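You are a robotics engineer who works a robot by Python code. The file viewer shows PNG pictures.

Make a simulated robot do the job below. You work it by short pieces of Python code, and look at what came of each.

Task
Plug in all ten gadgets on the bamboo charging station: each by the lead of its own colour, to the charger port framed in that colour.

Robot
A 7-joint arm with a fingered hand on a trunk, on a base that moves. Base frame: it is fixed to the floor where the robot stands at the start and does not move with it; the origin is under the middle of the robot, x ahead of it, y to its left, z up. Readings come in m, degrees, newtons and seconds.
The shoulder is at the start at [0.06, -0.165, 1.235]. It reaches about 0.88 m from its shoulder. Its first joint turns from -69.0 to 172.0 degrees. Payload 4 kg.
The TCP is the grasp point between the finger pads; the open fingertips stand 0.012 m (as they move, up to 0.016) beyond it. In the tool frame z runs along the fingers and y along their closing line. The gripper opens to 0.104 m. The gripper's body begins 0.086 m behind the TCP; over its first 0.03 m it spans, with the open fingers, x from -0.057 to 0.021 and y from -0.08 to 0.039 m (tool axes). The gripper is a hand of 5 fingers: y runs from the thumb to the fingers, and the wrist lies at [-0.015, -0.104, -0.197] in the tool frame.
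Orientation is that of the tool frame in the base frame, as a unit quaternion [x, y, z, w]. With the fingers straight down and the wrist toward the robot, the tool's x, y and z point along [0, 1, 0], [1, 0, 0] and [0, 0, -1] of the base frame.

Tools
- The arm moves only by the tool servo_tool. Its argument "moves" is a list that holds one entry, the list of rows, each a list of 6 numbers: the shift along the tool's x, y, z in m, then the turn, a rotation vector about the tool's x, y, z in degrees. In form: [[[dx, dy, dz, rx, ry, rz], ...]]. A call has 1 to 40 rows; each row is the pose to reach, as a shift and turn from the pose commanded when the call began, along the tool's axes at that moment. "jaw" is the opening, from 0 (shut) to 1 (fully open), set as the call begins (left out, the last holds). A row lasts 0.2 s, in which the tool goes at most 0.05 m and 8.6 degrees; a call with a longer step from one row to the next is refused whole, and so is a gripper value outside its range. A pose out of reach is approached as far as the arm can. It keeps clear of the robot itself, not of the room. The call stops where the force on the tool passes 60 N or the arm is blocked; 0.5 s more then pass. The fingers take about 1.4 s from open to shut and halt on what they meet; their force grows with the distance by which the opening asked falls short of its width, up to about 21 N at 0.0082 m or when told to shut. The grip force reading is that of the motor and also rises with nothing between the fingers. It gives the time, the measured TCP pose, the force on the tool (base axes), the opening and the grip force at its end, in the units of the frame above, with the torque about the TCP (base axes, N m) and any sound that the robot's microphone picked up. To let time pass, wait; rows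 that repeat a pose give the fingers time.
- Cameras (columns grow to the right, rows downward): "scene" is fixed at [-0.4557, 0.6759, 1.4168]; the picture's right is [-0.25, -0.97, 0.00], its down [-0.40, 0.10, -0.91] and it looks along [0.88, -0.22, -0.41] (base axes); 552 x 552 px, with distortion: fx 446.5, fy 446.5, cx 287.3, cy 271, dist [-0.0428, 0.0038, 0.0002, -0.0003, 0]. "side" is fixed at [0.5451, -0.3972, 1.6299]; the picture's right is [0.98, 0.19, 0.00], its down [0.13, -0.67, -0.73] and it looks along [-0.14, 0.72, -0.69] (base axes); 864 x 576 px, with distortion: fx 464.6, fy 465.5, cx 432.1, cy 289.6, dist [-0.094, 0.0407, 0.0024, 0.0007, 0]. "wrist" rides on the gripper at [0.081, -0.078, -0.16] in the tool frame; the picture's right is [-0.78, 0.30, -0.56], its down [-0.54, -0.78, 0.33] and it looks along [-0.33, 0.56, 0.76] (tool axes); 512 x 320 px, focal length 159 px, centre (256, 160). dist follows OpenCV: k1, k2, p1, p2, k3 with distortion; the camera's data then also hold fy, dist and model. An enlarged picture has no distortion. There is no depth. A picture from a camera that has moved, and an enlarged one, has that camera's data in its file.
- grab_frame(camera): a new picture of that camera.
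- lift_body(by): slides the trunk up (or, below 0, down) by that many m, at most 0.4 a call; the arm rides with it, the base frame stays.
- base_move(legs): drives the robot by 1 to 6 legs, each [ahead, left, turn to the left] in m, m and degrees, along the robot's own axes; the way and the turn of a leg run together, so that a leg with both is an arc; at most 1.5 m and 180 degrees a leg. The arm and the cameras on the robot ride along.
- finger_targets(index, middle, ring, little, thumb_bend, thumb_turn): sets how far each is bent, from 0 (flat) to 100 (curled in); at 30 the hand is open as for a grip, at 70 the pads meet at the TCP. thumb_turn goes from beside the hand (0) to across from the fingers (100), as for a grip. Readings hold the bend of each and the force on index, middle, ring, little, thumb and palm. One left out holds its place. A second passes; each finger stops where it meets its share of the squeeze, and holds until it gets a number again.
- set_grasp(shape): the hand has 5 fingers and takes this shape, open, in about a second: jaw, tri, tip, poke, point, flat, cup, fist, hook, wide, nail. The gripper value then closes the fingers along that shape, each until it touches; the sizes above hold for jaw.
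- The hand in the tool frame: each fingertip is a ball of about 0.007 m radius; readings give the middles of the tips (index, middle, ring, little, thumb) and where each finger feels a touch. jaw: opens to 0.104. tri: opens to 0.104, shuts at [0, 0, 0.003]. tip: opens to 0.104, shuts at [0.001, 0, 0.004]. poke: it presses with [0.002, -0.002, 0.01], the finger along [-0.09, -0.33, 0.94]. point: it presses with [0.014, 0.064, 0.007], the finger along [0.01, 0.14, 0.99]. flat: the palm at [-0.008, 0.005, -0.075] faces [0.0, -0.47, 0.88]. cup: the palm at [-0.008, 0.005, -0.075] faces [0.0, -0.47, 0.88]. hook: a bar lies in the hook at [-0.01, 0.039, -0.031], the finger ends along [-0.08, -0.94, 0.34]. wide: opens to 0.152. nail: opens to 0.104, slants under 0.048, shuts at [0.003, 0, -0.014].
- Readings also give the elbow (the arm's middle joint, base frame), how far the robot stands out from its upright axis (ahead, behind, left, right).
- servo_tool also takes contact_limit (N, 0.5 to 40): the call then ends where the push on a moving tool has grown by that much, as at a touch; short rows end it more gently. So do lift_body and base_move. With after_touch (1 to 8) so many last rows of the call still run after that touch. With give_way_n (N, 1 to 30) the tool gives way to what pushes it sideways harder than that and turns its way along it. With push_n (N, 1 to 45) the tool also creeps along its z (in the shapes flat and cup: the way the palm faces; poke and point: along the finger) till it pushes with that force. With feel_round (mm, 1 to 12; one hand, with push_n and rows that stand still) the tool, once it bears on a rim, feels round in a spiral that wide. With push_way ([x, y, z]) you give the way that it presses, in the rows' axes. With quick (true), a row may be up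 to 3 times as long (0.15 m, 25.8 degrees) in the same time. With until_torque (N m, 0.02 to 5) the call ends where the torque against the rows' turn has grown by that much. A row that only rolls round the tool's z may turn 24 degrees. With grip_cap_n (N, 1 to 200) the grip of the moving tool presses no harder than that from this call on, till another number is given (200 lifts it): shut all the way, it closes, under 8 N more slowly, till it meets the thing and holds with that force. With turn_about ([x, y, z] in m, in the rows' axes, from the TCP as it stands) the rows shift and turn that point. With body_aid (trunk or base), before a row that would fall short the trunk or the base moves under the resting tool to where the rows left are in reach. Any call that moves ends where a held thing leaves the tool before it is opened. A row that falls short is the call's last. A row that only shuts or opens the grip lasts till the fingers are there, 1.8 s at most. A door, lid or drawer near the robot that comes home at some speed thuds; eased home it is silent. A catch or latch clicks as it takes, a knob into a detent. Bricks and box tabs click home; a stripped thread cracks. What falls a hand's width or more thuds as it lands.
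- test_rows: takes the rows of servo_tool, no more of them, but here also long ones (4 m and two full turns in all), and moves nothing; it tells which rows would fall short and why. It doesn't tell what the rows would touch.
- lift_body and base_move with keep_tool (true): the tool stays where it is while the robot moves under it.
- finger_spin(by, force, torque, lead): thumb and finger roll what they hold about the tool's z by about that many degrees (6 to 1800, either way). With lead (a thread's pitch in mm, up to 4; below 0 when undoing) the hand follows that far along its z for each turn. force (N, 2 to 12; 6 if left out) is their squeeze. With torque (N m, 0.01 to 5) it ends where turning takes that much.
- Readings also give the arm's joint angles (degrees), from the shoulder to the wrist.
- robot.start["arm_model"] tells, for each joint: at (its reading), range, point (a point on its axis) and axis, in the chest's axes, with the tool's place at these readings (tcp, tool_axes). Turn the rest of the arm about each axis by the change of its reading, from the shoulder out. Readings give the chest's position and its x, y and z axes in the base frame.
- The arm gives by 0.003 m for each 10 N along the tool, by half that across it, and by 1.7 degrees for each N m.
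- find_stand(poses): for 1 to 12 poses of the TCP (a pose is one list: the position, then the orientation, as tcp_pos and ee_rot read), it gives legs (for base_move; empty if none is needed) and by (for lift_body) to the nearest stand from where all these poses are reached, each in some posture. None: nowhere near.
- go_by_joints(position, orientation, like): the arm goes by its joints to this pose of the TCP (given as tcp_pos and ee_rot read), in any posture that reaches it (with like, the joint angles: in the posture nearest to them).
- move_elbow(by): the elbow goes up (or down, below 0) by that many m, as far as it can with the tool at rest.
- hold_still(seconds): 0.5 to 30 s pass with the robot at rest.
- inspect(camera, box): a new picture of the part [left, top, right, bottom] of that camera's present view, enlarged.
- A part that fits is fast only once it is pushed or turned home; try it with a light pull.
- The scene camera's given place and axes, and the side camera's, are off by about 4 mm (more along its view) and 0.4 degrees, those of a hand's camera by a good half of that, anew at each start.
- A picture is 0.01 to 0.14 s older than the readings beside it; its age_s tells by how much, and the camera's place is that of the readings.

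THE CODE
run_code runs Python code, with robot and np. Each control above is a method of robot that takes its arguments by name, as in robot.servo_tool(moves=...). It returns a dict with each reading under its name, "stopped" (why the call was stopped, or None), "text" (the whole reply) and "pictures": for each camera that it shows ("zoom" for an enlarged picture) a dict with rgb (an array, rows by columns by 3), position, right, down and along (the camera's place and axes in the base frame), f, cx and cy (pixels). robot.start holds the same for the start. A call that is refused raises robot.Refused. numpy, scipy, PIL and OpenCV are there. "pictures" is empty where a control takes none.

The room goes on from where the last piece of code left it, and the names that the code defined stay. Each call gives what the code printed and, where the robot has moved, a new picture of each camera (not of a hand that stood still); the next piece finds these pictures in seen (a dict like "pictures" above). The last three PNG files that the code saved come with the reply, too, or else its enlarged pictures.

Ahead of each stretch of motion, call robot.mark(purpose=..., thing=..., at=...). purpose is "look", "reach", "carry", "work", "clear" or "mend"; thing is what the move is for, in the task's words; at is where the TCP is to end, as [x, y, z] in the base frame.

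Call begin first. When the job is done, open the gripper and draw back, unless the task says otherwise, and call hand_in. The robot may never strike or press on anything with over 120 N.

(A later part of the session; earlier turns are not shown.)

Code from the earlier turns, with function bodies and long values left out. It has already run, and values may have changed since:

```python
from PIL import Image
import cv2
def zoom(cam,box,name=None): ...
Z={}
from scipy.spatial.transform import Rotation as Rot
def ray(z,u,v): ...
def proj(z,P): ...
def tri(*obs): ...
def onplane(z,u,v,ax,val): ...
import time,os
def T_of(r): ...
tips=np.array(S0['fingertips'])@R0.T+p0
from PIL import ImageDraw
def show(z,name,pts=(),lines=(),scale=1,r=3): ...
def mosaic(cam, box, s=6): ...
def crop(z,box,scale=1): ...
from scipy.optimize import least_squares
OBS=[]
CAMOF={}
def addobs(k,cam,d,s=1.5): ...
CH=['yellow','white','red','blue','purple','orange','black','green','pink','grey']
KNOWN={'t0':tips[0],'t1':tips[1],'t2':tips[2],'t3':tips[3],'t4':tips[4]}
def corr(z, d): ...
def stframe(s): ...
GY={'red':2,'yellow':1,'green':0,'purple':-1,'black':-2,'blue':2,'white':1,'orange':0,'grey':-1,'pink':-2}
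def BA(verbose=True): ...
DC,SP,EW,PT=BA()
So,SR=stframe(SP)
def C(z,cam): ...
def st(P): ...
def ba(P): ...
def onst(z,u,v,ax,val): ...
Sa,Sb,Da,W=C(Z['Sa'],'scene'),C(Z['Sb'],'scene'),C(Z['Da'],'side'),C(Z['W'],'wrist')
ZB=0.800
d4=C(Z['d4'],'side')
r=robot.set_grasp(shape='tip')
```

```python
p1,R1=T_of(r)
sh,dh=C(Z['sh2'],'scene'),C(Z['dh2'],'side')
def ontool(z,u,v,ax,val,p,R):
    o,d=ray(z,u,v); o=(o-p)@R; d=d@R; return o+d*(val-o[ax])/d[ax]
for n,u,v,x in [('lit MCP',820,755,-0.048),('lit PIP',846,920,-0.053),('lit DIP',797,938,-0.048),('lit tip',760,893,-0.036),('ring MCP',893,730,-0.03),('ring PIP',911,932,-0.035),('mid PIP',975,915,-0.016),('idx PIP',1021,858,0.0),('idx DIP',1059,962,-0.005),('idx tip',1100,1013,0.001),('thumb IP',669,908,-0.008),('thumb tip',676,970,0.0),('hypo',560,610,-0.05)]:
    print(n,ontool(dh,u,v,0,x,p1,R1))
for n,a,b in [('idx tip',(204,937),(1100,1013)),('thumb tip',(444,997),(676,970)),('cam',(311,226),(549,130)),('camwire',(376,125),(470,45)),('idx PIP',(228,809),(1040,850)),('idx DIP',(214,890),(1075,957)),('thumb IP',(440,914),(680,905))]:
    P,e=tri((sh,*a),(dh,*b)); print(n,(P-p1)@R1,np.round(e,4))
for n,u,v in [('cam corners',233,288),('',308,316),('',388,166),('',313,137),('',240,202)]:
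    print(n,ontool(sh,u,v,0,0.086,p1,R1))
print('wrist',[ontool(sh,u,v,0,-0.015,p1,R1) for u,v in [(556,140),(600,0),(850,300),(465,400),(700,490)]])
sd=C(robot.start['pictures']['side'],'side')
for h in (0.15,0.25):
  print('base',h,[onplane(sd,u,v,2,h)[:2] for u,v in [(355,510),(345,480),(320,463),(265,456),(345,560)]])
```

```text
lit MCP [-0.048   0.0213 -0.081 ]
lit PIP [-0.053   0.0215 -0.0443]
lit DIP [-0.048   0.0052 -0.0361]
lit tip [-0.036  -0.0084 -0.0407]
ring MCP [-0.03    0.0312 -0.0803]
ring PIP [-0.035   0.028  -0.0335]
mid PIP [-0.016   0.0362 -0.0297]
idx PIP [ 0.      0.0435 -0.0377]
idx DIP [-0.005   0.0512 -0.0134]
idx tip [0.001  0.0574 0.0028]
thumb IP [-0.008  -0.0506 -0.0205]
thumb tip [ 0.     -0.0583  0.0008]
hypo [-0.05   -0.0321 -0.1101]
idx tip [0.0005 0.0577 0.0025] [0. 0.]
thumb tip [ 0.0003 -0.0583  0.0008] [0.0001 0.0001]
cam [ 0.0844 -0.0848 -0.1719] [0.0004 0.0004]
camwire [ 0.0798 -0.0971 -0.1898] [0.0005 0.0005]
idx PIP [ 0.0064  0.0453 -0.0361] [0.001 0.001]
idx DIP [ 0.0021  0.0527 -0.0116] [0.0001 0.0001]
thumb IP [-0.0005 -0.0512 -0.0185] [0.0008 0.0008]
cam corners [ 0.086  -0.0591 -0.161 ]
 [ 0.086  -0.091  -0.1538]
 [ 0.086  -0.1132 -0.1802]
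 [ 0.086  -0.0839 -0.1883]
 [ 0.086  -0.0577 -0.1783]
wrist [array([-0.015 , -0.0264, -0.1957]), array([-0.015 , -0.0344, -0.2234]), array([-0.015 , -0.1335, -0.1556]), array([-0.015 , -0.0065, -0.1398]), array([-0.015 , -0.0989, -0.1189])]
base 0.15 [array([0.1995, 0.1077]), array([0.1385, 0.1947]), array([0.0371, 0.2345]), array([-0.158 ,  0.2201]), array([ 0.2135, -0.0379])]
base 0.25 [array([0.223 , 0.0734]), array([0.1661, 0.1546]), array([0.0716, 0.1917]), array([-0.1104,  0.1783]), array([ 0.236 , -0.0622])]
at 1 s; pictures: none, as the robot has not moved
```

```python
AM=robot.start['arm_model']
AX=np.array(AM['axis'],float); AX/=np.linalg.norm(AX,axis=1)[:,None]; AP=np.array(AM['point'],float); Q0=np.radians(AM['at']); QR=np.radians(AM['range'])
TC0=np.array(AM['tcp']); U,_,V=np.linalg.svd(np.array(AM['tool_axes']).T); TR0=U@V
def rod(a,t):
    K=np.array([[0,-a[2],a[1]],[a[2],0,-a[0]],[-a[1],a[0],0]]); return np.eye(3)+np.sin(t)*K+(1-np.cos(t))*K@K
def fk(q):
    R=np.eye(3); t=np.zeros(3); ps=[];ax=[]
    for i in range(7):
        ps.append(R@AP[i]+t); ax.append(R@AX[i]); Ri=rod(AX[i],q[i]-Q0[i]); t=t+R@(AP[i]-Ri@AP[i]); R=R@Ri
    return R@TC0+t,R@TR0,np.array(ps),np.array(ax)
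def rotv(M):
    c=np.clip((np.trace(M)-1)/2,-1,1); a=np.arccos(c); v=np.array([M[2,1]-M[1,2],M[0,2]-M[2,0],M[1,0]-M[0,1]])
    return v/2 if a<1e-6 else (Rot.from_matrix(M).as_rotvec() if a>3 else v*a/(2*np.sin(a)))
QM=QR.mean(1); QH=(QR[:,1]-QR[:,0])/2
def ik(p,R,q,it=60,center=0.0):
    q=np.array(q,float)
    for k in range(it):
        t,M,ps,ax=fk(q); e=np.r_[p-t,0.3*rotv(R@M.T)]
        J=np.r_[np.cross(ax,t-ps).T,0.3*ax.T]
        if np.linalg.norm(e)<2e-4 and (center==0 or k>=it-1): return q,True
        Jp=J.T@np.linalg.inv(J@J.T+1e-4*np.eye(6)); dq=Jp@e
        if center and k<it-6:
            u=(q-QM)/QH; dq+=(np.eye(7)-Jp@J)@(-center*u**7/QH)
        dq*=min(1,0.4/np.abs(dq).max()); q=np.clip(q+dq,QR[:,0],QR[:,1])
    return q,np.linalg.norm(e)<1e-3
UP=np.array([0,0,1.])
def RT(opt,th,yaw):
    th,yaw=np.radians([th,yaw]); p=np.array([np.cos(yaw),np.sin(yaw),0]); z=np.sin(th)*p-np.cos(th)*UP; x=np.cos(th)*p+np.sin(th)*UP
    if opt==2: x=-x
    return np.stack([x,np.cross(z,x),z],1)
def chestT(stand):
    x,y,h,zc=stand; return np.array([x,y,zc]),rod(UP,np.radians(h))
print(np.linalg.norm(AP[3]-AP[1]),np.linalg.norm(AP[5]-AP[3]))
rng=np.random.default_rng(0)
def margin(q): return np.degrees(np.minimum(q-QR[:,0],QR[:,1]-q))
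def sols(P,R,stand,n=10):
    c,Rc=chestT(stand); out=[]
    for i in range(n):
        q,ok=ik((np.array(P)-c)@Rc,Rc.T@R,QM+QH*rng.uniform(-.8,.8,7),it=45,center=0.3)
        if ok: out.append(q)
    out.sort(key=lambda q:-margin(q).min()); u=[]
    for q in out:
        if all(np.abs(q-w).max()>0.5 for w in u): u.append(q)
    return u
POSES={'whiteB':([-0.06,-0.385,0.807],RT(2,45,-90)),'yellowB':([-0.285,-0.765,0.807],RT(2,45,-90)),'purpleB':([-0.179,0.1,0.807],RT(1,25,90)),'greenB':([-0.21,-0.457,0.807],RT(1,25,90)),
'Cyel2':([-0.016,0.198,0.83],RT(2,45,0)),'Cgrey2':([-0.016,-0.198,0.83],RT(2,45,0)),'Gred2':([-0.016,0.18,0.942],RT(2,45,0)),'Cblue1':([-0.016,0.066,0.83],RT(1,25,0)),'Cpink1':([-0.016,-0.154,0.83],RT(1,25,0)),
'looseL270':([-0.2,-0.05,0.807],RT(2,45,-90)),'looseL220':([-0.28,0.0,0.807],RT(2,45,-140)),'looseR220':([-0.28,-0.35,0.807],RT(2,45,-140))}
t=time.time()
for stand in [(-0.62,-0.22,0,1.235),(-0.65,-0.25,45,1.235),(-0.62,-0.3,85,1.235)]:
    print(stand); c,Rc=chestT(stand)
    for k,(P,R) in POSES.items():
        for q in sols(P,R,stand)[:2]:
            print('  ',k.ljust(10),np.degrees(q).round(0),'m',margin(q).min().round(0),'elbow',(Rc@fk(q)[2][3]+c).round(2))
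print(time.time()-t)
```

```text
0.3405387936784882 0.32062244151025987
(-0.62, -0.22, 0, 1.235)
   whiteB     [ 14.  -0. -22.  88. -45. -77.   7.] m 23.0 elbow [-0.46 -0.38  0.91]
   whiteB     [ 58.  28. -95.  88.  10. -95.  58.] m 20.0 elbow [-0.3  -0.52  1.07]
   yellowB    [-23.  16.  35. 110.   6. -45. -34.] m 34.0 elbow [-0.67 -0.49  0.93]
   yellowB    [  61.   90. -119.  110.  -15.  -56.   76.] m 28.0 elbow [-0.55 -0.73  1.22]
   purpleB    [ 53.  -9. -96.  77.  12. -65. 111.] m 14.0 elbow [-0.3  -0.31  1.03]
   purpleB    [ 27. -13. -66.  77.  -9. -66.  81.] m 10.0 elbow [-0.41 -0.29  0.95]
   greenB     [  61.   79. -109.  114.    6.  -14.  104.] m 30.0 elbow [-0.49 -0.72  1.19]
   greenB     [-10.   8.  26. 114.  45. -78. -10.] m 30.0 elbow [-0.6  -0.44  0.9 ]
   Cgrey2     [ 52.  33. -81.  90.  37. -24. -33.] m 54.0 elbow [-0.33 -0.56  1.06]
   Cgrey2     [ 17.   4. -19.  90.  37. -56. -91.] m 27.0 elbow [-0.44 -0.4   0.92]
   Cpink1     [  75.  -10. -114.   54. -123.   94.   -8.] m 13.0 elbow [-0.24 -0.31  1.14]
   Cpink1     [  41.  -16.  -46.   54.  -24. -104.  138.] m 7.0 elbow [-0.34 -0.28  1.  ]
   looseR220  [  83.    8. -134.   98.  -97.  102.  -49.] m 13.0 elbow [-0.23 -0.42  1.18]
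   looseR220  [  -2.  -18.  -18.   98.  -75. -111.   32.] m 4.0 elbow [-0.55 -0.28  0.91]
(-0.65, -0.25, 45, 1.235)
   whiteB     [ -4.   7.  27. 105. -41. -78.   4.] m 30.0 elbow [-0.46 -0.36  0.9 ]
   whiteB     [  65.   74. -113.  105.   27.  -90.   87.] m 25.0 elbow [-0.2  -0.48  1.18]
   yellowB    [  4.   1. 120. 106.  28. -58. -97.] m 24.0 elbow [-0.47 -0.33  0.9 ]
   yellowB    [134.  86. 107. 106. -17. -73. 150.] m 22.0 elbow [-0.25 -0.56  1.23]
   purpleB    [ 15.  13. -28.  98. -12. -73.  84.] m 36.0 elbow [-0.37 -0.3   0.92]
   purpleB    [  80.   30. -123.   97. -156.   65.  -25.] m 8.0 elbow [-0.17 -0.23  1.17]
   greenB     [-30.  -4.  72. 116.  61. -71. -13.] m 19.0 elbow [-0.61 -0.44  0.94]
   greenB     [   6.   -6.  102.  116. -140.  102.  143.] m 13.0 elbow [-0.48 -0.29  0.9 ]
   Cyel2      [ 60.  22. -80.  56.  15. -35.   8.] m 45.0 elbow [-0.22 -0.2   1.08]
   Cyel2      [  75.   20. -113.   56.   20.  -30.   35.] m 34.0 elbow [-0.2  -0.18  1.14]
   Cgrey2     [ 22.  82. -64. 106. -20. -22.  45.] m 38.0 elbow [-0.23 -0.54  1.18]
   Cgrey2     [-19.  64.  -7. 106.  20. -22. -14.] m 38.0 elbow [-0.3  -0.56  1.09]
   Gred2      [ 68.  31. -78.  75.  26. -47.   2.] m 54.0 elbow [-0.18 -0.24  1.13]
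   Gred2      [ 41.  10. -21.  75.   6. -57. -40.] m 33.0 elbow [-0.29 -0.2   1.  ]
   Cpink1     [  80.   45. -116.   82. -117.   94.   10.] m 21.0 elbow [-0.16 -0.31  1.18]
   Cpink1     [ 26.  -6.  20.  82. 122.  98. -65.] m 17.0 elbow [-0.39 -0.19  0.94]
   looseL270  [  16.  -12.  -12.   82.  -65. -105.   29.] m 10.0 elbow [-0.47 -0.19  0.92]
   looseL270  [  78.   16. -124.   82.   65. -105.  105.] m 10.0 elbow [-0.21 -0.15  1.16]
   looseL220  [  77.    3. -126.   51.  109. -108.  126.] m 7.0 elbow [-0.26 -0.1   1.15]
   looseR220  [  67.   63. -118.  114. -105.  105.  -39.] m 10.0 elbow [-0.17 -0.42  1.16]
   looseR220  [  -3.  -17.   28.  114.  -72. -110.   29.] m 5.0 elbow [-0.56 -0.26  0.91]
(-0.62, -0.3, 85, 1.235)
   whiteB     [  21.  100. -103.  113.   36.  -71.  123.] m 31.0 elbow [-0.12 -0.3   1.27]
   whiteB     [-28.   0.  62. 113. -28. -81.  15.] m 23.0 elbow [-0.44 -0.41  0.93]
   yellowB    [ 147.  126.   62.   95.   -0.  -80. -163.] m 9.0 elbow [-0.2  -0.4   1.06]
   yellowB    [-18. -18. 142.  95.  42. -44. -79.] m 5.0 elbow [-0.56 -0.36  0.93]
   purpleB    [-10.  16.  15. 112. -14. -76.  86.] m 32.0 elbow [-0.36 -0.3   0.91]
   purpleB    [ 86. -17. 137. 112.   1. -37. -64.] m 6.0 elbow [-0.51  0.08  1.2 ]
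   greenB     [ -39.   75. -100.  109.  -52. -101. -129.] m 14.0 elbow [-0.13 -0.35  1.15]
   Cyel2      [ 46.  70. -76.  80.   9. -42.  39.] m 64.0 elbow [-0.13 -0.18  1.14]
   Cyel2      [ 12.  54. -18.  81.   7. -45.   6.] m 63.0 elbow [-0.17 -0.22  1.04]
   Cgrey2     [-10. 104. -86. 112. -50. -65. 118.] m 32.0 elbow [-0.12 -0.27  1.3 ]
   Cgrey2     [ -33.    2.   68.  112. -126.   48.   93.] m 25.0 elbow [-0.43 -0.44  0.95]
   Gred2      [ 76.  82. -98.  96.  22. -48.  31.] m 48.0 elbow [-0.11 -0.22  1.21]
   Gred2      [ 41.  -3.  59.  96. -12. -63. -90.] m 20.0 elbow [-0.43 -0.03  0.98]
   Cblue1     [  57.    2.   80.   60. -100.  -81.  129.] m 25.0 elbow [-0.39  0.03  1.05]
   Cblue1     [ 65.   1.  95.  60.  64.  73. -48.] m 24.0 elbow [-0.4   0.05  1.09]
   Cpink1     [ -36.   97.  -15.   99. -108.   80.   24.] m 30.0 elbow [-0.11 -0.25  1.25]
   Cpink1     [  64.   92. -108.   99. -114.   88.   21.] m 27.0 elbow [-0.11 -0.28  1.23]
   looseL270  [  10.  -10.   31.   99.  109.  102. -156.] m 13.0 elbow [-0.49 -0.18  0.91]
   looseL270  [  10.  -10.   31.   99.  -72. -101.   24.] m 13.0 elbow [-0.49 -0.17  0.91]
   looseL220  [  75.   52. -118.   77.  110. -101.  140.] m 14.0 elbow [-0.18 -0.07  1.17]
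   looseL220  [  81.  -11.  130.   77.   37.   80. -104.] m 12.0 elbow [-0.47  0.08  1.17]
   looseR220  [  16.   93.  -89.  123. -100.   76.  -28.] m 21.0 elbow [-0.11 -0.28  1.23]
   looseR220  [-31.  94. -44. 123. -99.  73. -27.] m 21.0 elbow [-0.11 -0.27  1.23]
7.0779595375061035
at 1 s; pictures: none, as the robot has not moved
```

```python
def rodv(a,t):
    a=np.asarray(a,float); K=np.array([[0,-a[2],a[1]],[a[2],0,-a[0]],[-a[1],a[0],0]]); t=np.asarray(t)[...,None,None]
    return np.eye(3)+np.sin(t)*K+(1-np.cos(t))*(K@K)
def ang_about(a,u,v):
    u=u-(u@a)[...,None]*a; v=v-(v@a)[...,None]*a
    return np.arctan2(np.cross(u,v)@a,(u*v).sum(-1))
def decomp(R,a1,a2,a3):
    A=a1@a3-(a1@a2)*(a2@a3); B=a1@np.cross(a2,a3); c=(R@a3)@a1-(a1@a2)*(a2@a3); ph=np.arctan2(B,A); al=np.arccos(np.clip(c/np.hypot(A,B),-1,1)); out=[]
    for s in (1,-1):
        t2=ph+s*al; R2=rodv(a2,t2); t1=ang_about(a1,R2@a3,R@a3); t3=-ang_about(a3,np.swapaxes(R2,-1,-2)@a1,np.swapaxes(R,-1,-2)@a1); out.append(np.stack([t1,t2,t3],-1))
    return out
SH,EL,WR=AP[1],AP[3],AP[5]; WT=(WR-TC0)@TR0
_q4=np.radians(np.linspace(15,150,400)); _w=rodv(AX[3],_q4-Q0[3])@(WR-EL)+EL-SH; _L=np.linalg.norm(_w,axis=1)
PH=np.radians(np.arange(0,360,4.))
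def wrap(q): return (q-QM+np.pi)%(2*np.pi)-np.pi+QM
def allik(p,R):
    # returns q[4 branches, swivel,7], elbow[swivel,3] in chest axes; swivel 0 = elbow up
    d=p+R@WT-SH; L=np.linalg.norm(d)
    if L>_L.max() or L<_L.min(): return None,None
    q4=np.interp(-L,-_L,_q4); R4=rod(AX[3],q4-Q0[3]); w=R4@(WR-EL)+EL-SH; dn=d/L; wn=w/np.linalg.norm(w)
    e=EL-SH; e=e-(e@wn)*wn; e/=np.linalg.norm(e); u=UP-(UP@dn)*dn; u/=np.linalg.norm(u)
    Ra=np.stack([dn,u,np.cross(dn,u)],1)@np.stack([wn,e,np.cross(wn,e)],1).T
    Rs=rodv(dn,PH)@Ra; Rw=np.swapaxes(Rs@R4,-1,-2)@R@TR0.T
    qs=[np.concatenate([a+Q0[:3],np.full((len(PH),1),q4),b+Q0[4:]],1) for a in decomp(Rs,*AX[:3]) for b in decomp(Rw,*AX[4:])]
    return wrap(np.array(qs)),Rs@(EL-SH)+SH
P,R=POSES['Cyel2']; c,Rc=chestT((-0.62,-0.3,85,1.235)); q,e=allik((np.array(P)-c)@Rc,Rc.T@R); m=margin(q).min(-1); i=np.unravel_index(m.argmax(),m.shape)
print(i,np.degrees(q[i]),m[i],fk(q[i])[0]-(np.array(P)-c)@Rc,_L.max())
def rows_to(poses,p0,R0):
    return [list(np.r_[(p-p0)@R0,np.degrees(Rot.from_matrix(R0.T@R).as_rotvec())]) for p,R in poses]
rw=rows_to([(ba([-0.3,-0.6,0.95]),SR@RT(2,45,-90))],p1,R1)
t=robot.test_rows(moves=[[[float(x) for x in a] for a in rw]]); print(t)
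t=robot.find_stand(poses=[[float(x) for x in np.r_[ba(POSES[k][0]),Rot.from_matrix(SR@POSES[k][1]).as_quat()]] for k in POSES]); print(t)
```

```text
(np.int64(3), np.int64(19)) [ 46.0466  69.5891 -76.7304  80.4896   8.7646 -42.2447  39.5712] 63.51037170268386 [ 0.  0. -0.] 0.6595370616642057
{'stopped': None, 'text': 'every row is in reach\nfingertips at the last pose, as now bent (base frame): [[0.426, 0.117, 0.947], [0.361, 0.133, 0.986], [0.358, 0.127, 1.003], [0.357, 0.123, 1.015], [0.31, 0.1, 0.949]]', 'every row is in reach': '', 'fingertips at the last pose, as now bent (base frame)': [[0.426, 0.117, 0.947], [0.361, 0.133, 0.986], [0.358, 0.127, 1.003], [0.357, 0.123, 1.015], [0.31, 0.1, 0.949]], 'pictures': {}}
{'stopped': None, 'text': 'legs: [[0.0, 0.6, 0.0], [0.0, 0.0, 15.0]]\nby: -0.1', 'legs': [[0.0, 0.6, 0.0], [0.0, 0.0, 15.0]], 'by': -0.1, 'pictures': {}}
at 1 s; pictures: scene, wrist, side
```

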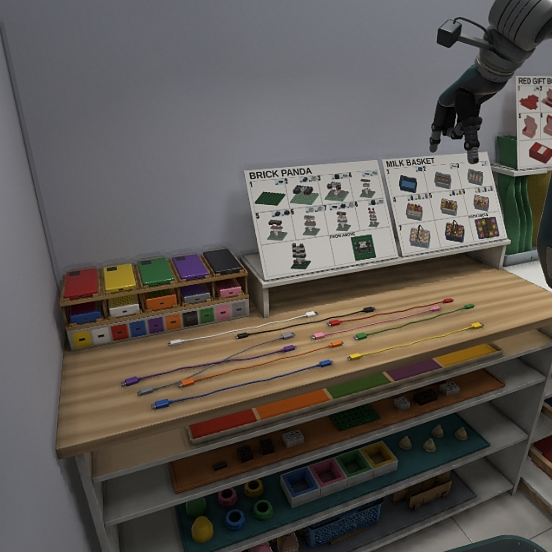

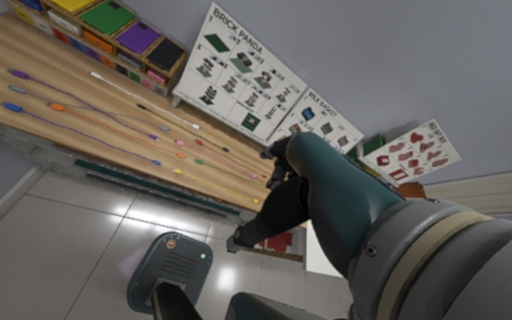

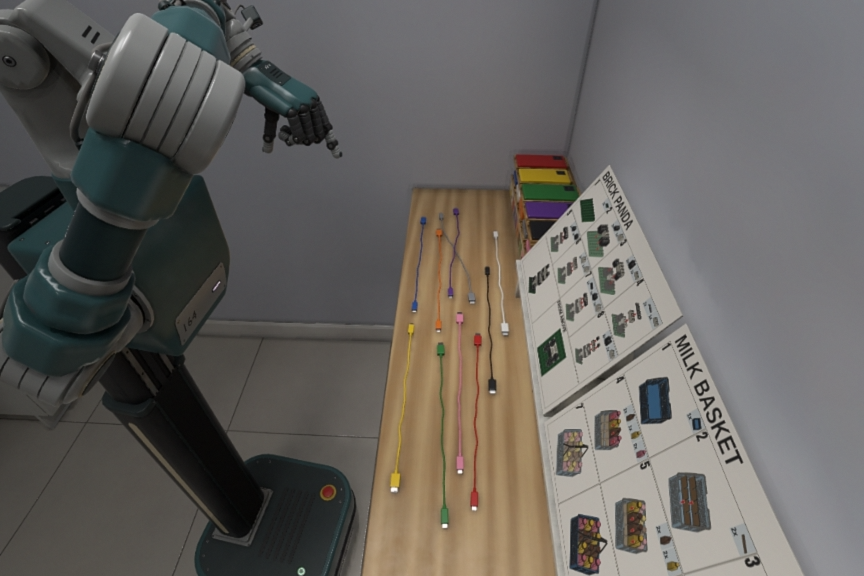

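```python
def grid(P,R,stand):
    c,Rc=chestT(stand); q,e=allik((np.array(P)-c)@Rc,Rc.T@R)
    if q is None: return None,None,None
    m=margin(q).min(-1); ew=e@Rc.T+c
    pen=np.minimum((ew[:,2]-0.92)*400, 400*(np.linalg.norm(np.maximum(np.abs(e-np.array([0,0,-0.12]))-np.array([0.13,0.13,0.2]),0),axis=1)-0.075))
    pen=np.minimum(pen,400*((ew[:,0]+0.02)*-0.878+(ew[:,2]-0.91)*0.479-0.08)); pen=np.minimum(pen,400*(0.17-ew[:,1]))
    m=np.minimum(m,pen[None]); m=np.minimum(m,np.degrees(q[0,0,3])-25)
    return q,m,ew
def pathscore(path,stand,ret=False):
    prev=None; hist=[]
    for P,R in path:
        q,m,ew=grid(P,R,stand)
        if q is None: return (-99,None) if ret else -99
        q=q.reshape(-1,7); m=m.ravel(); ok=np.where(m>0)[0]
        if len(ok)==0: return (-9,None) if ret else -9
        q=q[ok]; m=m[ok]; bp=None
        if prev is not None:
            d=np.abs(q[:,None]-prev[0][None]).max(-1); s=np.where(d<0.6,prev[1][None]-d*0.3,-9); bp=s.argmax(1); m=np.minimum(m,s.max(1))
        prev=(q,m); hist.append((q,bp))
    if not ret: return prev[1].max()
    i=prev[1].argmax(); out=[]
    for q,bp in hist[::-1]:
        out.append(q[i]); i=bp[i] if bp is not None else 0
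    return prev[1].max(),np.degrees(out[::-1])
def op(opt,P0,y0,P1,n=8,th=None):
    th=th or (25 if opt==1 else 45)
    return [(np.array(P0)*(1-s)+np.array(P1)*s+UP*0.06*np.sin(np.pi*s),RT(opt,th,y0*(1-s))) for s in np.linspace(0,1,n)]
zb=0.807
OPS={'purple1':op(1,[-0.179,0.1,zb],90,[-0.016,0.022,0.83]),'blue1':op(1,[-0.279,0.048,zb],90,[-0.016,0.066,0.83]),'pink1':op(1,[-0.167,-0.358,zb],90,[-0.016,-0.154,0.83]),'green1':op(1,[-0.21,-0.457,zb],90,[-0.016,-0.11,0.83]),
'purple2':op(2,[-0.179,0.1,zb],90,[-0.016,0.022,0.83]),'blue2':op(2,[-0.279,0.048,zb],90,[-0.016,0.066,0.83]),'green2':op(2,[-0.21,-0.457,zb],90,[-0.016,-0.11,0.83]),
'white2':op(2,[-0.06,-0.385,zb],-90,[-0.016,0.154,0.83]),'yellow2':op(2,[-0.285,-0.765,zb],-90,[-0.016,0.198,0.83],12),'black2':op(2,[-0.1,-0.548,zb],-90,[-0.016,-0.066,0.83]),
'looseL':op(2,[-0.22,-0.05,zb],-110,[-0.016,0.18,0.942]),'looseR':op(2,[-0.2,-0.42,zb],-110,[-0.016,-0.18,0.881])}
def xst(h):
    h=np.radians(h); return -0.325-0.035-(0.13*(abs(np.cos(h))+abs(np.sin(h)))+0.11)
t=time.time(); res={}
for h in (0,20,45,70,90):
  for y in (-0.05,-0.15,-0.25,-0.35,-0.45):
    for zc in (1.15,1.25,1.35):
        s=(xst(h),y,h,zc); res[s]=[pathscore(p,s) for p in OPS.values()]
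print(time.time()-t); print(list(OPS))
for s,v in res.items():
    if (np.array(v)>5).sum()>=7: print(np.round(s,2),np.round(v).astype(int))
A=np.array(list(res.values())); K=list(res)
for j,k in enumerate(OPS): print(k,np.round(K[A[:,j].argmax()],2),A[:,j].max().round())
```

```text
20.176575660705566
['purple1', 'blue1', 'pink1', 'green1', 'purple2', 'blue2', 'green2', 'white2', 'yellow2', 'black2', 'looseL', 'looseR']
[-0.6  -0.05  0.    1.15] [ 8  4 13 12 26 32  9 26  3 21 10  9]
[-0.6  -0.05  0.    1.25] [ 9  6 12 10 24 26  8 30 15 31  9 18]
[-0.6  -0.05  0.    1.35] [  4 -99  23  22  12  21 -99  24  15  45  10  32]
[-0.6  -0.15  0.    1.15] [ -9 -99  10   6  24  31  19  16  -9  19  -9  10]
[-0.6  -0.15  0.    1.25] [-99  -9  10   9  18  28  24  13   3  29   0  13]
[-0.64 -0.05 20.    1.15] [ 4  0 13 12 27 28  8 21  2 19 11  7]
[-0.64 -0.05 20.    1.25] [ 9  6 11 10 23 26  2 31 14 29 12 16]
[-0.64 -0.05 20.    1.35] [ 19   7  24  22  23  35 -99  39  25  43  14  31]
[-0.64 -0.15 20.    1.15] [15 10  8  1 28 35 13 24 -9 16 12  6]
[-0.64 -0.15 20.    1.25] [ 11 -99  10   8  27  30  24  28  10  26  13  14]
[-0.64 -0.15 20.    1.35] [-99 -99  20  20   2  37   4  19  -9  41  14  29]
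[-0.64 -0.25 20.    1.15] [-99 -99   6   3  28  37  14  19  -9  17   4   8]
[-0.64 -0.25 20.    1.25] [ -9 -99   9   9   7  32  29  13 -99  27   4  10]
[-0.65 -0.05 45.    1.15] [-9 -9 12 10 28 21  7 14  1 18  6  6]
[-0.65 -0.05 45.    1.25] [  6   4  12  11  38  31 -99  25  10  28  10  16]
[-0.65 -0.05 45.    1.35] [ 18  16  17  13  37  45 -99  40  -9  29  14  30]
[-0.65 -0.15 45.    1.15] [ 8  2  6  4 30 25 19 18 -9 12 10  1]
[-0.65 -0.15 45.    1.25] [ 8  5  8  7 35 32 11 28  8 22 12 11]
[-0.65 -0.15 45.    1.35] [ 18   2  17   6  28  49 -99  40  20  37  16  26]
[-0.65 -0.25 45.    1.15] [18  8  4  0 31 34 26 17 -9 10 11  2]
[-0.65 -0.25 45.    1.25] [ 10 -99   6   6  23  34  36  24   6  21  14  10]
[-0.65 -0.25 45.    1.35] [-99  -9  19   0   5  37  26  16 -99  36  17  19]
[-0.65 -0.35 45.    1.25] [-99 -99   7   5   4  35  36   4 -99  25   5  10]
[-0.64 -0.05 70.    1.15] [ -9 -99  12   6  21  16 -99   9   1  10   2   9]
[-0.64 -0.05 70.    1.25] [  4   2  21  16  32  26 -99  19  -9   8   4  18]
[-0.64 -0.05 70.    1.35] [ 19  17  19   9  30  25 -99  17 -99  13  13   6]
[-0.64 -0.15 70.    1.25] [ 3  1 14 11 23 25 15 19  0 10  9 10]
[-0.64 -0.15 70.    1.35] [ 16  14   7   5  26  24 -99  35   5  12  15  10]
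[-0.64 -0.25 70.    1.15] [ 10   6  -9  -9  27  21  20  13 -99   5   7  -9]
[-0.64 -0.25 70.    1.25] [ 6  2  7  6 37 31 24 24 -1 17 11  6]
[-0.64 -0.25 70.    1.35] [16  5  4  2 33 45 14 33  9 16 17 20]
[-0.64 -0.35 70.    1.15] [17  8 -9 -9 33 32 19 13 -9  5  9 -9]
[-0.64 -0.35 70.    1.25] [ 10 -99   8   4  38  39  15  21  -9  16  13   7]
[-0.64 -0.35 70.    1.35] [-99 -99  11   5  11  40  16  17 -99  32  16  19]
[-0.64 -0.45 70.    1.15] [ -9 -99   0  -9  29  36  21   9  -9  10   7   7]
[-0.64 -0.45 70.    1.25] [-99 -99   7   6   8  37   8   2 -99  21  -9   9]
[-0.6  -0.05 90.    1.35] [ 11  16  23 -99  12  11 -99  12 -99   6  15  14]
[-0.6  -0.15 90.    1.35] [ 14  16  -9  -9  16  11 -99  24 -99  17  10  18]
[-0.6  -0.25 90.    1.25] [ 8  6  9  7 27 23 10 17 -9  5  8  4]
[-0.6  -0.25 90.    1.35] [15 12 10 18 12 17  5 31  2 12 16  4]
[-0.6  -0.35 90.    1.15] [11 10 -9 -9 26 20 15 12 -9  0  8 -9]
[-0.6  -0.35 90.    1.25] [ 8  8  6  3 30 30 16 23 -9  7 11  4]
[-0.6  -0.35 90.    1.35] [ 16 -99   2  -9  33  33   5  32   7   9  19  19]
[-0.6  -0.45 90.    1.25] [ -9 -99   7  -9  35  43  25  20   0  14  13   9]
[-0.6  -0.45 90.    1.35] [-99 -99  11   5   7  36   4   8 -99  30  -9  14]
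purple1 [-0.64 -0.05 70.    1.35] 19.0
blue1 [-0.64 -0.05 70.    1.35] 17.0
pink1 [-0.64 -0.05 20.    1.35] 24.0
green1 [-0.64 -0.05 20.    1.35] 22.0
purple2 [-0.64 -0.35 70.    1.25] 38.0
blue2 [-0.65 -0.15 45.    1.35] 49.0
green2 [-0.65 -0.35 45.    1.25] 36.0
white2 [-0.65 -0.15 45.    1.35] 40.0
yellow2 [-0.64 -0.05 20.    1.35] 25.0
black2 [-0.6  -0.05  0.    1.35] 45.0
looseL [-0.6  -0.35 90.    1.35] 19.0
looseR [-0.6  -0.05  0.    1.35] 32.0
at 1 s; pictures: none, as the robot has not moved
```

```python
z=C(zoom('side',[170,400,434,576]),'side'); 
circ=lambda r,h,c=(0,0):[[c[0]+r*np.cos(a),c[1]+r*np.sin(a),h] for a in np.linspace(0,2*np.pi,50)]
show(z,'a.png',lines=[circ(0.24,0.0),circ(0.24,0.2)])
z=C(zoom('wrist',[0,130,300,320]),'wrist'); show(z,'b.png',scale=2,lines=[circ(0.24,0.0),circ(0.24,0.2),[ba([-0.325,y,0]) for y in (0.245,-1)],[ba([x,0.248,0]) for x in (-0.325,-0.6)]])
show(crop(C(Z['S'],'scene'),[1150,200,1600,600],2.5),'c.png',lines=[[ba([-0.0346,-0.2566,0.9083]),ba([-0.0346,-0.6,0.9083])],[ba([-0.0346,-0.2566,0.896]),ba([-0.0346,-0.6,0.896])]])
```

```text
at 1 s; pictures: a.png, b.png, c.png
```

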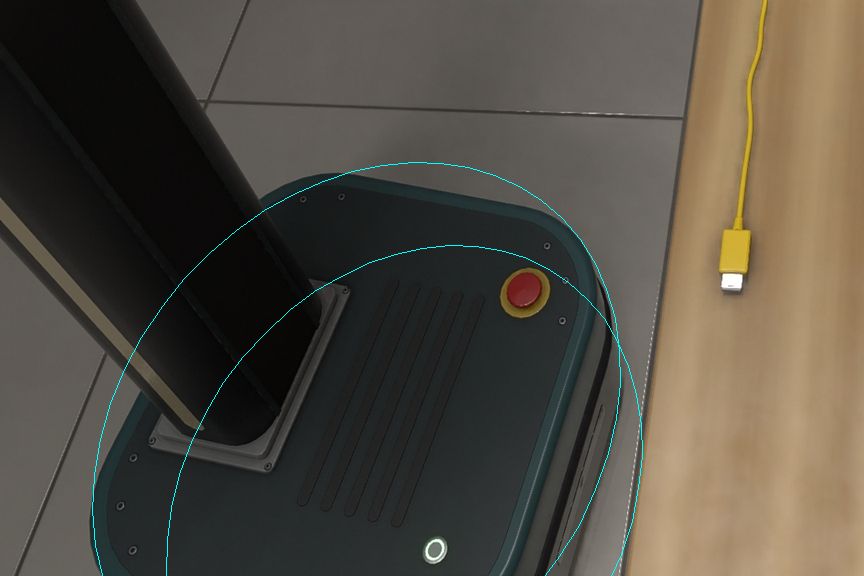

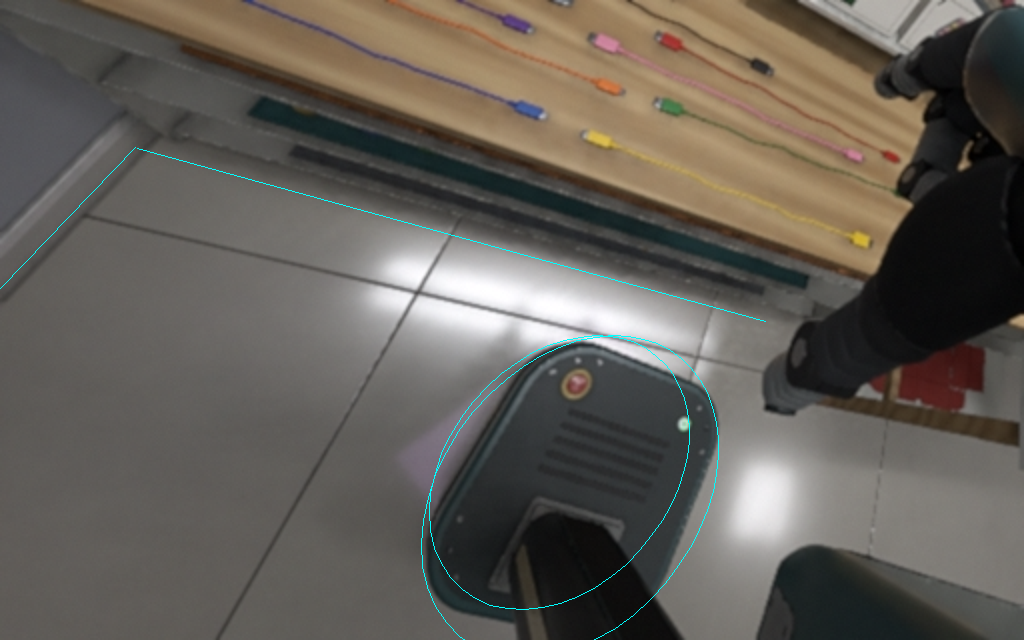

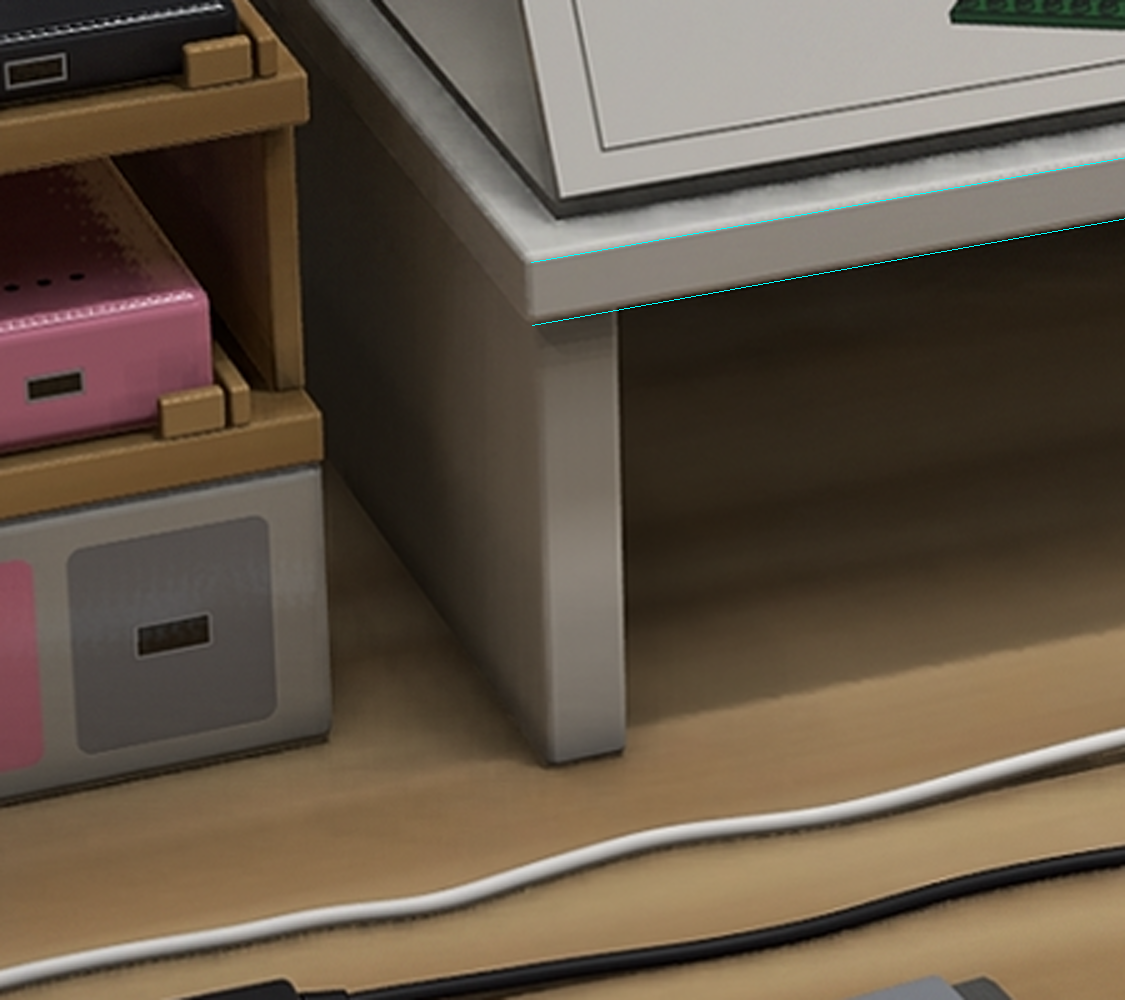

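```python
def ortho(z,xr,yr,h=0.805,res=0.0005):
    # picture: up = +x (to the station), left = +y
    xs=np.arange(xr[1],xr[0],-res); ys=np.arange(yr[1],yr[0],-res); X,Y=np.meshgrid(xs,ys,indexing='ij')
    uv=proj(z,ba(np.stack([X,Y,np.full_like(X,h)],-1))).astype(np.float32)
    return cv2.remap(z['rgb'],uv[...,0],uv[...,1],cv2.INTER_CUBIC)
def saveortho(im,xr,yr,res,name,step=0.05,pts=()):
    im=Image.fromarray(im); d=ImageDraw.Draw(im)
    for x in np.arange(np.ceil(xr[0]/step)*step,xr[1],step):
        v=(xr[1]-x)/res; d.text((2,v-5),'%.2f'%x,fill=(0,255,255))
        for y in np.arange(np.ceil(yr[0]/step)*step,yr[1],step):
            u=(yr[1]-y)/res; d.line([u-3,v,u+3,v],fill=(0,255,255)); d.line([u,v-3,u,v+3],fill=(0,255,255))
    for y in np.arange(np.ceil(yr[0]/step)*step,yr[1],step): d.text(((yr[1]-y)/res-12,2),'%.2f'%y,fill=(0,255,255))
    im.save(name)
xr,yr=(-0.34,0.01),(-0.88,0.26)
saveortho(ortho(C(Z['W'],'wrist'),xr,yr,res=0.0007),xr,yr,0.0007,'a.png')
OP2={k:v for k,v in OPS.items() if k[-1]!='1' or k=='pink1'}
OP2['grey2']=op(2,[-0.137,-0.283,zb],-90,[-0.016,-0.198,0.83]); OP2['greyS']=op(2,[-0.225,0.073,zb],90,[-0.016,-0.09,0.881]); OP2['looseM']=op(2,[-0.21,-0.27,zb],-105,[-0.016,0,0.881])
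print(list(OP2))
for h in (30,45,60):
  for y in (-0.18,-0.25,-0.32):
    for zc in (1.27,1.32,1.37):
        s=(-0.615,y,h,zc); print(s,np.round([pathscore(p,s) for p in OP2.values()]).astype(int))
```

```text
['pink1', 'purple2', 'blue2', 'green2', 'white2', 'yellow2', 'black2', 'looseL', 'looseR', 'grey2', 'greyS', 'looseM']
(-0.615, -0.18, 30, 1.27) [ 7 27 32 18 28  8 22 12 12 15 28  9]
(-0.615, -0.18, 30, 1.32) [12 28 37 32 36 12 29 13 20 23 24 11]
(-0.615, -0.18, 30, 1.37) [18 12 41 16 23  8 38 16 26 27 32 13]
(-0.615, -0.25, 30, 1.27) [ 7 25 34  9 21  7 22 11 10 13 28 10]
(-0.615, -0.25, 30, 1.32) [ 11  10  34  41  16 -99  30  10  15  16  32  13]
(-0.615, -0.25, 30, 1.37) [ 17 -99  28  31 -99 -99  39 -99  18  20  17  14]
(-0.615, -0.32, 30, 1.27) [  7  -9  33  36  -9 -99  26  -9   9  14  26  12]
(-0.615, -0.32, 30, 1.32) [ 11 -99  22  43 -99 -99  34 -99  11  16  13  13]
(-0.615, -0.32, 30, 1.37) [  6 -99   3  39 -99 -99  40 -99  14  19 -99  16]
(-0.615, -0.18, 45, 1.27) [ 8 33 32 11 27  6 19 12  8 16 27  8]
(-0.615, -0.18, 45, 1.32) [13 41 38 29 34 15 26 14 16 24 21 10]
(-0.615, -0.18, 45, 1.37) [ 9 28 48 14 37 23 35 16 25 28 42 14]
(-0.615, -0.25, 45, 1.27) [ 6 30 36 11 23  5 18 13 10 13 31 10]
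(-0.615, -0.25, 45, 1.32) [10 29 37 21 32 15 26 15 15 18 38 11]
(-0.615, -0.25, 45, 1.37) [16 13 41 31 20 -9 35 17 19 22 33 14]
(-0.615, -0.32, 45, 1.27) [ 5 24 37 30 19 -9 20 12  8 13 30 12]
(-0.615, -0.32, 45, 1.32) [ 10   9  38  39  10 -99  28   6  11  16  31  13]
(-0.615, -0.32, 45, 1.37) [ 15 -99  26  41 -99 -99  37 -99  14  19  16  16]
(-0.615, -0.18, 60, 1.27) [ 6 34 28 13 22  4 18 11  7 13 24  7]
(-0.615, -0.18, 60, 1.32) [ 7 41 35 11 29  8 14 14 14 16 25 11]
(-0.615, -0.18, 60, 1.37) [13 38 43  1 33 11 34 16 15 28 30 14]
(-0.615, -0.25, 60, 1.27) [ 6 39 33 16 26  2 16 13  7 15 26  8]
(-0.615, -0.25, 60, 1.32) [ 7 40 40 22 33 13 19 15 15 19 33 10]
(-0.615, -0.25, 60, 1.37) [ 9 28 49 19 35 18 33 18 19 23 40 14]
(-0.615, -0.32, 60, 1.27) [ 6 36 40  6 20  4 17 13  5 12 31 10]
(-0.615, -0.32, 60, 1.32) [10 27 48  8 28 13 25 16 12 17 37 13]
(-0.615, -0.32, 60, 1.37) [ 14  10  39  21  15 -99  32  11  16  21  31  16]
at 1 s; pictures: a.png
```

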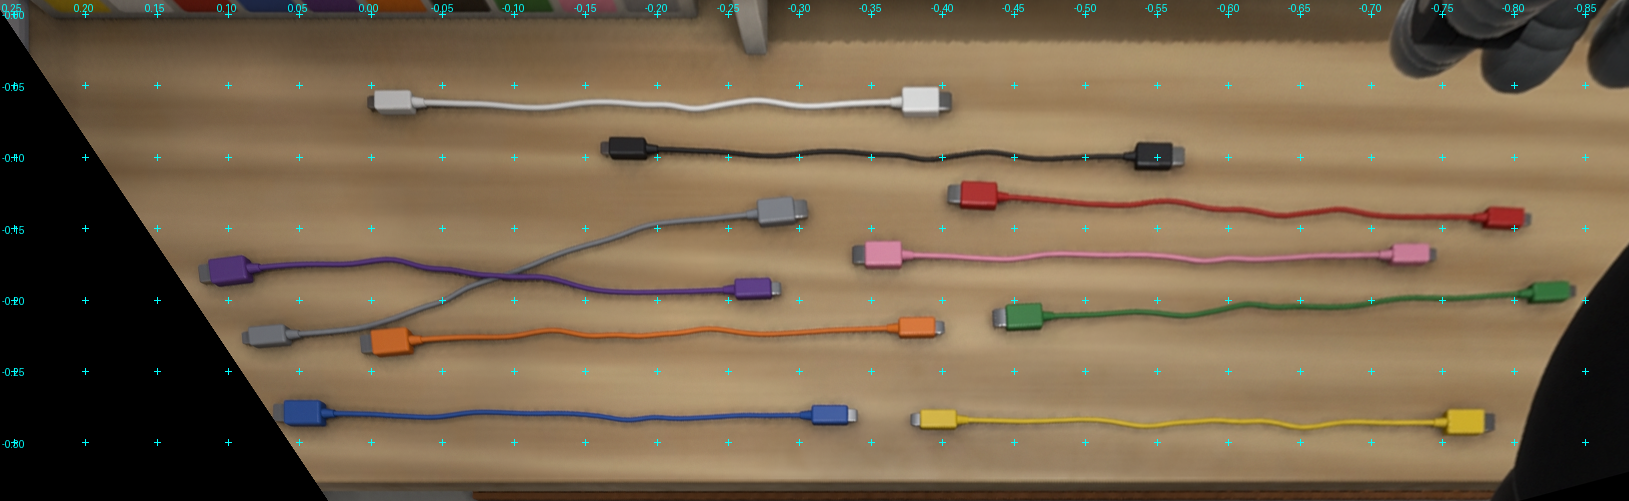

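```python
from scipy.spatial import ConvexHull
from scipy.ndimage import map_coordinates
DIM={'B':dict(L=.025,W=.017,H=.009,l=.010,w=.012,h=.0045),'S':dict(L=.025,W=.013,H=.0085,l=.0075,w=.0083,h=.003)}
_sp=np.array([[np.cos(a)*np.cos(b),np.sin(a)*np.cos(b),np.sin(b)] for a in np.linspace(0,2*np.pi,12,endpoint=False) for b in np.linspace(-1.2,1.2,5)]+[[0,0,1],[0,0,-1]])
_sg=np.array([[a,b,c] for a in(1,-1) for b in(1,-1) for c in(1,-1)])
def parts(d,r=0.0013):
    body=((_sg*(np.array([d['L'],d['W'],d['H']])/2-r))[:,None]+r*_sp[None]).reshape(-1,3)
    x0=d['L']/2; x1=x0+d['l']; c=0.0007
    met=np.array([[x,b*(d['w']/2-k),e*(d['h']/2-k)] for x,k in((x0,0),(x1-0.0018,0),(x1,c)) for b in(1,-1) for e in(1,-1)])
    rel=np.array([[x,rr*np.cos(a),rr*np.sin(a)] for x,rr in((-x0,.003),(-x0-.008,.0022)) for a in np.linspace(0,6.28,10)])
    return body,met,rel
def hull(z,Pst):
    uv=proj(z,ba(Pst)); return ConvexHull(uv).vertices,uv
def inside(poly,p,m=0):
    c=poly.astype(np.float32); return np.array([cv2.pointPolygonTest(c,(float(a),float(b)),True)>-m for a,b in p])
def Rypr(y,p=0,r=0): return Rot.from_euler('ZYX',[y,p,r],degrees=True).as_matrix()
def edges(z,kind,P,R,rad,d=None,occ=(),usemet=True):
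    d=d or DIM[kind]; pr=parts(d); H=[hull(z,a@R.T+P) for a in pr]; polys=[uv[v] for v,uv in H]; out=[]
    if '_lab' not in z: z['_lab']=cv2.GaussianBlur(cv2.cvtColor(z['rgb'],cv2.COLOR_RGB2LAB).astype(np.float32),(0,0),0.7)*np.array([0.6,1.6,1.6],np.float32)
    for k in ((0,1) if usemet else (0,)):
        v,uv=H[k]; cen=uv[v].mean(0)
        for a,b in zip(v,np.roll(v,-1)):
            e=uv[b]-uv[a]; L=np.linalg.norm(e)
            if L<3: continue
            n=np.array([e[1],-e[0]])/L; n*=np.sign(n@(uv[a]-cen)); ss=(np.arange(int(L/2.5))+.5)/int(L/2.5); p=uv[a]+ss[:,None]*e
            ok=np.ones(len(p),bool)
            for j in range(3):
                if j!=k: ok&=~inside(polys[j],p,1.5)
            for pl in occ: ok&=~inside(pl,p,1.0)
            ts=np.arange(-rad-1,rad+1.01,.25)
            for s,pp in zip(ss[ok],p[ok]):
                w=pp+ts[:,None]*n
                if w.min()<1 or w[:,0].max()>z['rgb'].shape[1]-2 or w[:,1].max()>z['rgb'].shape[0]-2: continue
                I=np.stack([map_coordinates(z['_lab'][...,c],[w[:,1],w[:,0]],order=1) for c in range(3)],1)
                g=np.linalg.norm(I[8:]-I[:-8],axis=1)*np.exp(-.5*(ts[4:-4]/(rad*1.2))**2); i=g.argmax()
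                if g[i]>5 and 0<i<len(g)-1: out.append((k,a,b,s,n,pp+ts[4:-4][i]*n,min(g[i]/20,1)))
    return out
def fitplug(views,kind,P,ypr,free=(1,1,0,1,0,0),dims=False,occ=None,rads=(5,3,2,2),prior=(.003,.003,.003,8,8,5),usemet=True):
    x0=np.r_[P,ypr].astype(float); x=x0.copy(); fr=np.where(free)[0]; keys=list(DIM[kind]); dv=np.array([DIM[kind][k] for k in keys]); dv0=dv.copy(); sc=np.array([.001]*3+[1]*3)
    for rad in rads:
        E=[edges(z,kind,x[:3],Rypr(*x[3:]),rad,dict(zip(keys,dv)),occ[i] if occ else (),usemet) for i,z in enumerate(views)]
        def f(y):
            xx=x.copy(); xx[fr]+=y[:len(fr)]*sc[fr]; dd=dv+(y[len(fr):]*.001 if dims else 0); pr=parts(dict(zip(keys,dd))); R=Rypr(*xx[3:]); r=[((xx-x0)/np.array(prior))[fr]*2]
            if dims: r.append((dd-dv0)/.001)
            for z,e in zip(views,E):
                uv=[proj(z,ba(a@R.T+xx[:3])) for a in pr[:2]]
                r.append(np.array([w*(n@(uv[k][a]*(1-s)+uv[k][b]*s-t)) for k,a,b,s,n,t,w in e]))
            return np.concatenate(r)
        s=least_squares(f,np.zeros(len(fr)+(6 if dims else 0)),loss='cauchy',f_scale=0.8,diff_step=None,x_scale=1.0,max_nfev=25)
        x[fr]+=s.x[:len(fr)]*sc[fr]
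        if dims: dv=dv+s.x[len(fr):]*.001
    return x,dict(zip(keys,dv.round(5))),[len(e) for e in E],float(np.median(np.abs(s.fun)))
def around(z,Pst,half=0.035,size=360):
    P=ba(Pst); uv=proj(z,P); h=half*z['f']/((P-z['position'])@z['along']); b=np.round([uv[0]-h,uv[1]-h,uv[0]+h,uv[1]+h]); return crop(z,b,round(size/(2*h)*4)/4)
def overlay(z,plugs=(),pts=(),lines=(),col=(0,255,255)):
    im=np.ascontiguousarray(z['rgb'].copy())
    for kind,x in plugs:
        for a in parts(DIM[kind])[:2]:
            v,uv=hull(z,a@Rypr(*x[3:]).T+x[:3]); cv2.polylines(im,[np.round(uv[v]*16).astype(np.int32)],True,col,1,cv2.LINE_AA,4)
    for P in pts: cv2.circle(im,tuple(int(a) for a in np.round(proj(z,ba(P))*16)),32,(255,0,255),1,cv2.LINE_AA,4)
    for L in lines: cv2.polylines(im,[np.round(proj(z,ba(np.array(L)))*16).astype(np.int32)],False,(255,0,255),1,cv2.LINE_AA,4)
    return im
def tile(ims,name,cols=3):
    h=max(i.shape[0] for i in ims); w=max(i.shape[1] for i in ims); rows=(len(ims)+cols-1)//cols; out=np.zeros((rows*h,min(cols,len(ims))*w,3),np.uint8)
    for k,i in enumerate(ims): out[k//cols*h:k//cols*h+i.shape[0],k%cols*w:k%cols*w+i.shape[1]]=i
    Image.fromarray(out).save(name)
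V0=[C(Z['W'],'wrist'),C(Z['S'],'scene'),C(Z['D'],'side')]
YAW0=dict(whiteB=-90,whiteS=90,blackB=-90,blackS=90,greyB=-87,greyS=90,purpleB=93,purpleS=-90,orangeB=92,orangeS=-90,blueB=90,blueS=-90,redB=90,redS=-90,pinkB=90,pinkS=-90,greenB=91,greenS=-88,yellowB=-90,yellowS=90)
PL={}
for n in ['pinkB','greenB','blueB','orangeS','blueS','yellowS']:
    x,d,ne,md=fitplug(V0,n[-1],st(PT[n]),[YAW0[n],0,0],free=(1,1,1,1,0,0),dims=True); print(n,x,{k:float(v) for k,v in d.items()},ne,round(md,2)); PL[n]=x
tile([overlay(around(z,PL[n][:3],0.028),[(n[-1],PL[n])]) for n in ('greenB','orangeS') for z in V0],'a.png')
```

```text
pinkB [-0.1678 -0.3577  0.8042 90.1894  0.      0.    ] {'L': 0.02576, 'W': 0.01648, 'H': 0.00963, 'l': 0.0086, 'w': 0.01231, 'h': 0.00371} [44, 64, 61] 0.24
greenB [-0.2111 -0.4561  0.8042 92.788   0.      0.    ] {'L': 0.02555, 'W': 0.01667, 'H': 0.00956, 'l': 0.00853, 'w': 0.01213, 'h': 0.00382} [40, 64, 70] 0.24
blueB [-0.2788  0.0476  0.8045 89.4211  0.      0.    ] {'L': 0.02556, 'W': 0.01621, 'H': 0.00994, 'l': 0.0093, 'w': 0.01168, 'h': 0.00396} [94, 98, 43] 0.24
orangeS [ -0.2187  -0.3814   0.8042 -88.6925   0.       0.    ] {'L': 0.02512, 'W': 0.01261, 'H': 0.00957, 'l': 0.00687, 'w': 0.00776, 'h': 0.00247} [40, 57, 53] 0.24
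blueS [ -0.28    -0.3204   0.8044 -90.0604   0.       0.    ] {'L': 0.02481, 'W': 0.01237, 'H': 0.00976, 'l': 0.00686, 'w': 0.00764, 'h': 0.00257} [44, 65, 50] 0.26
yellowS [-0.2832 -0.3961  0.8043 89.2367  0.      0.    ] {'L': 0.02507, 'W': 0.01187, 'H': 0.01041, 'l': 0.00659, 'w': 0.0083, 'h': 0.00222} [40, 63, 56] 0.24
at 1 s; pictures: a.png
```

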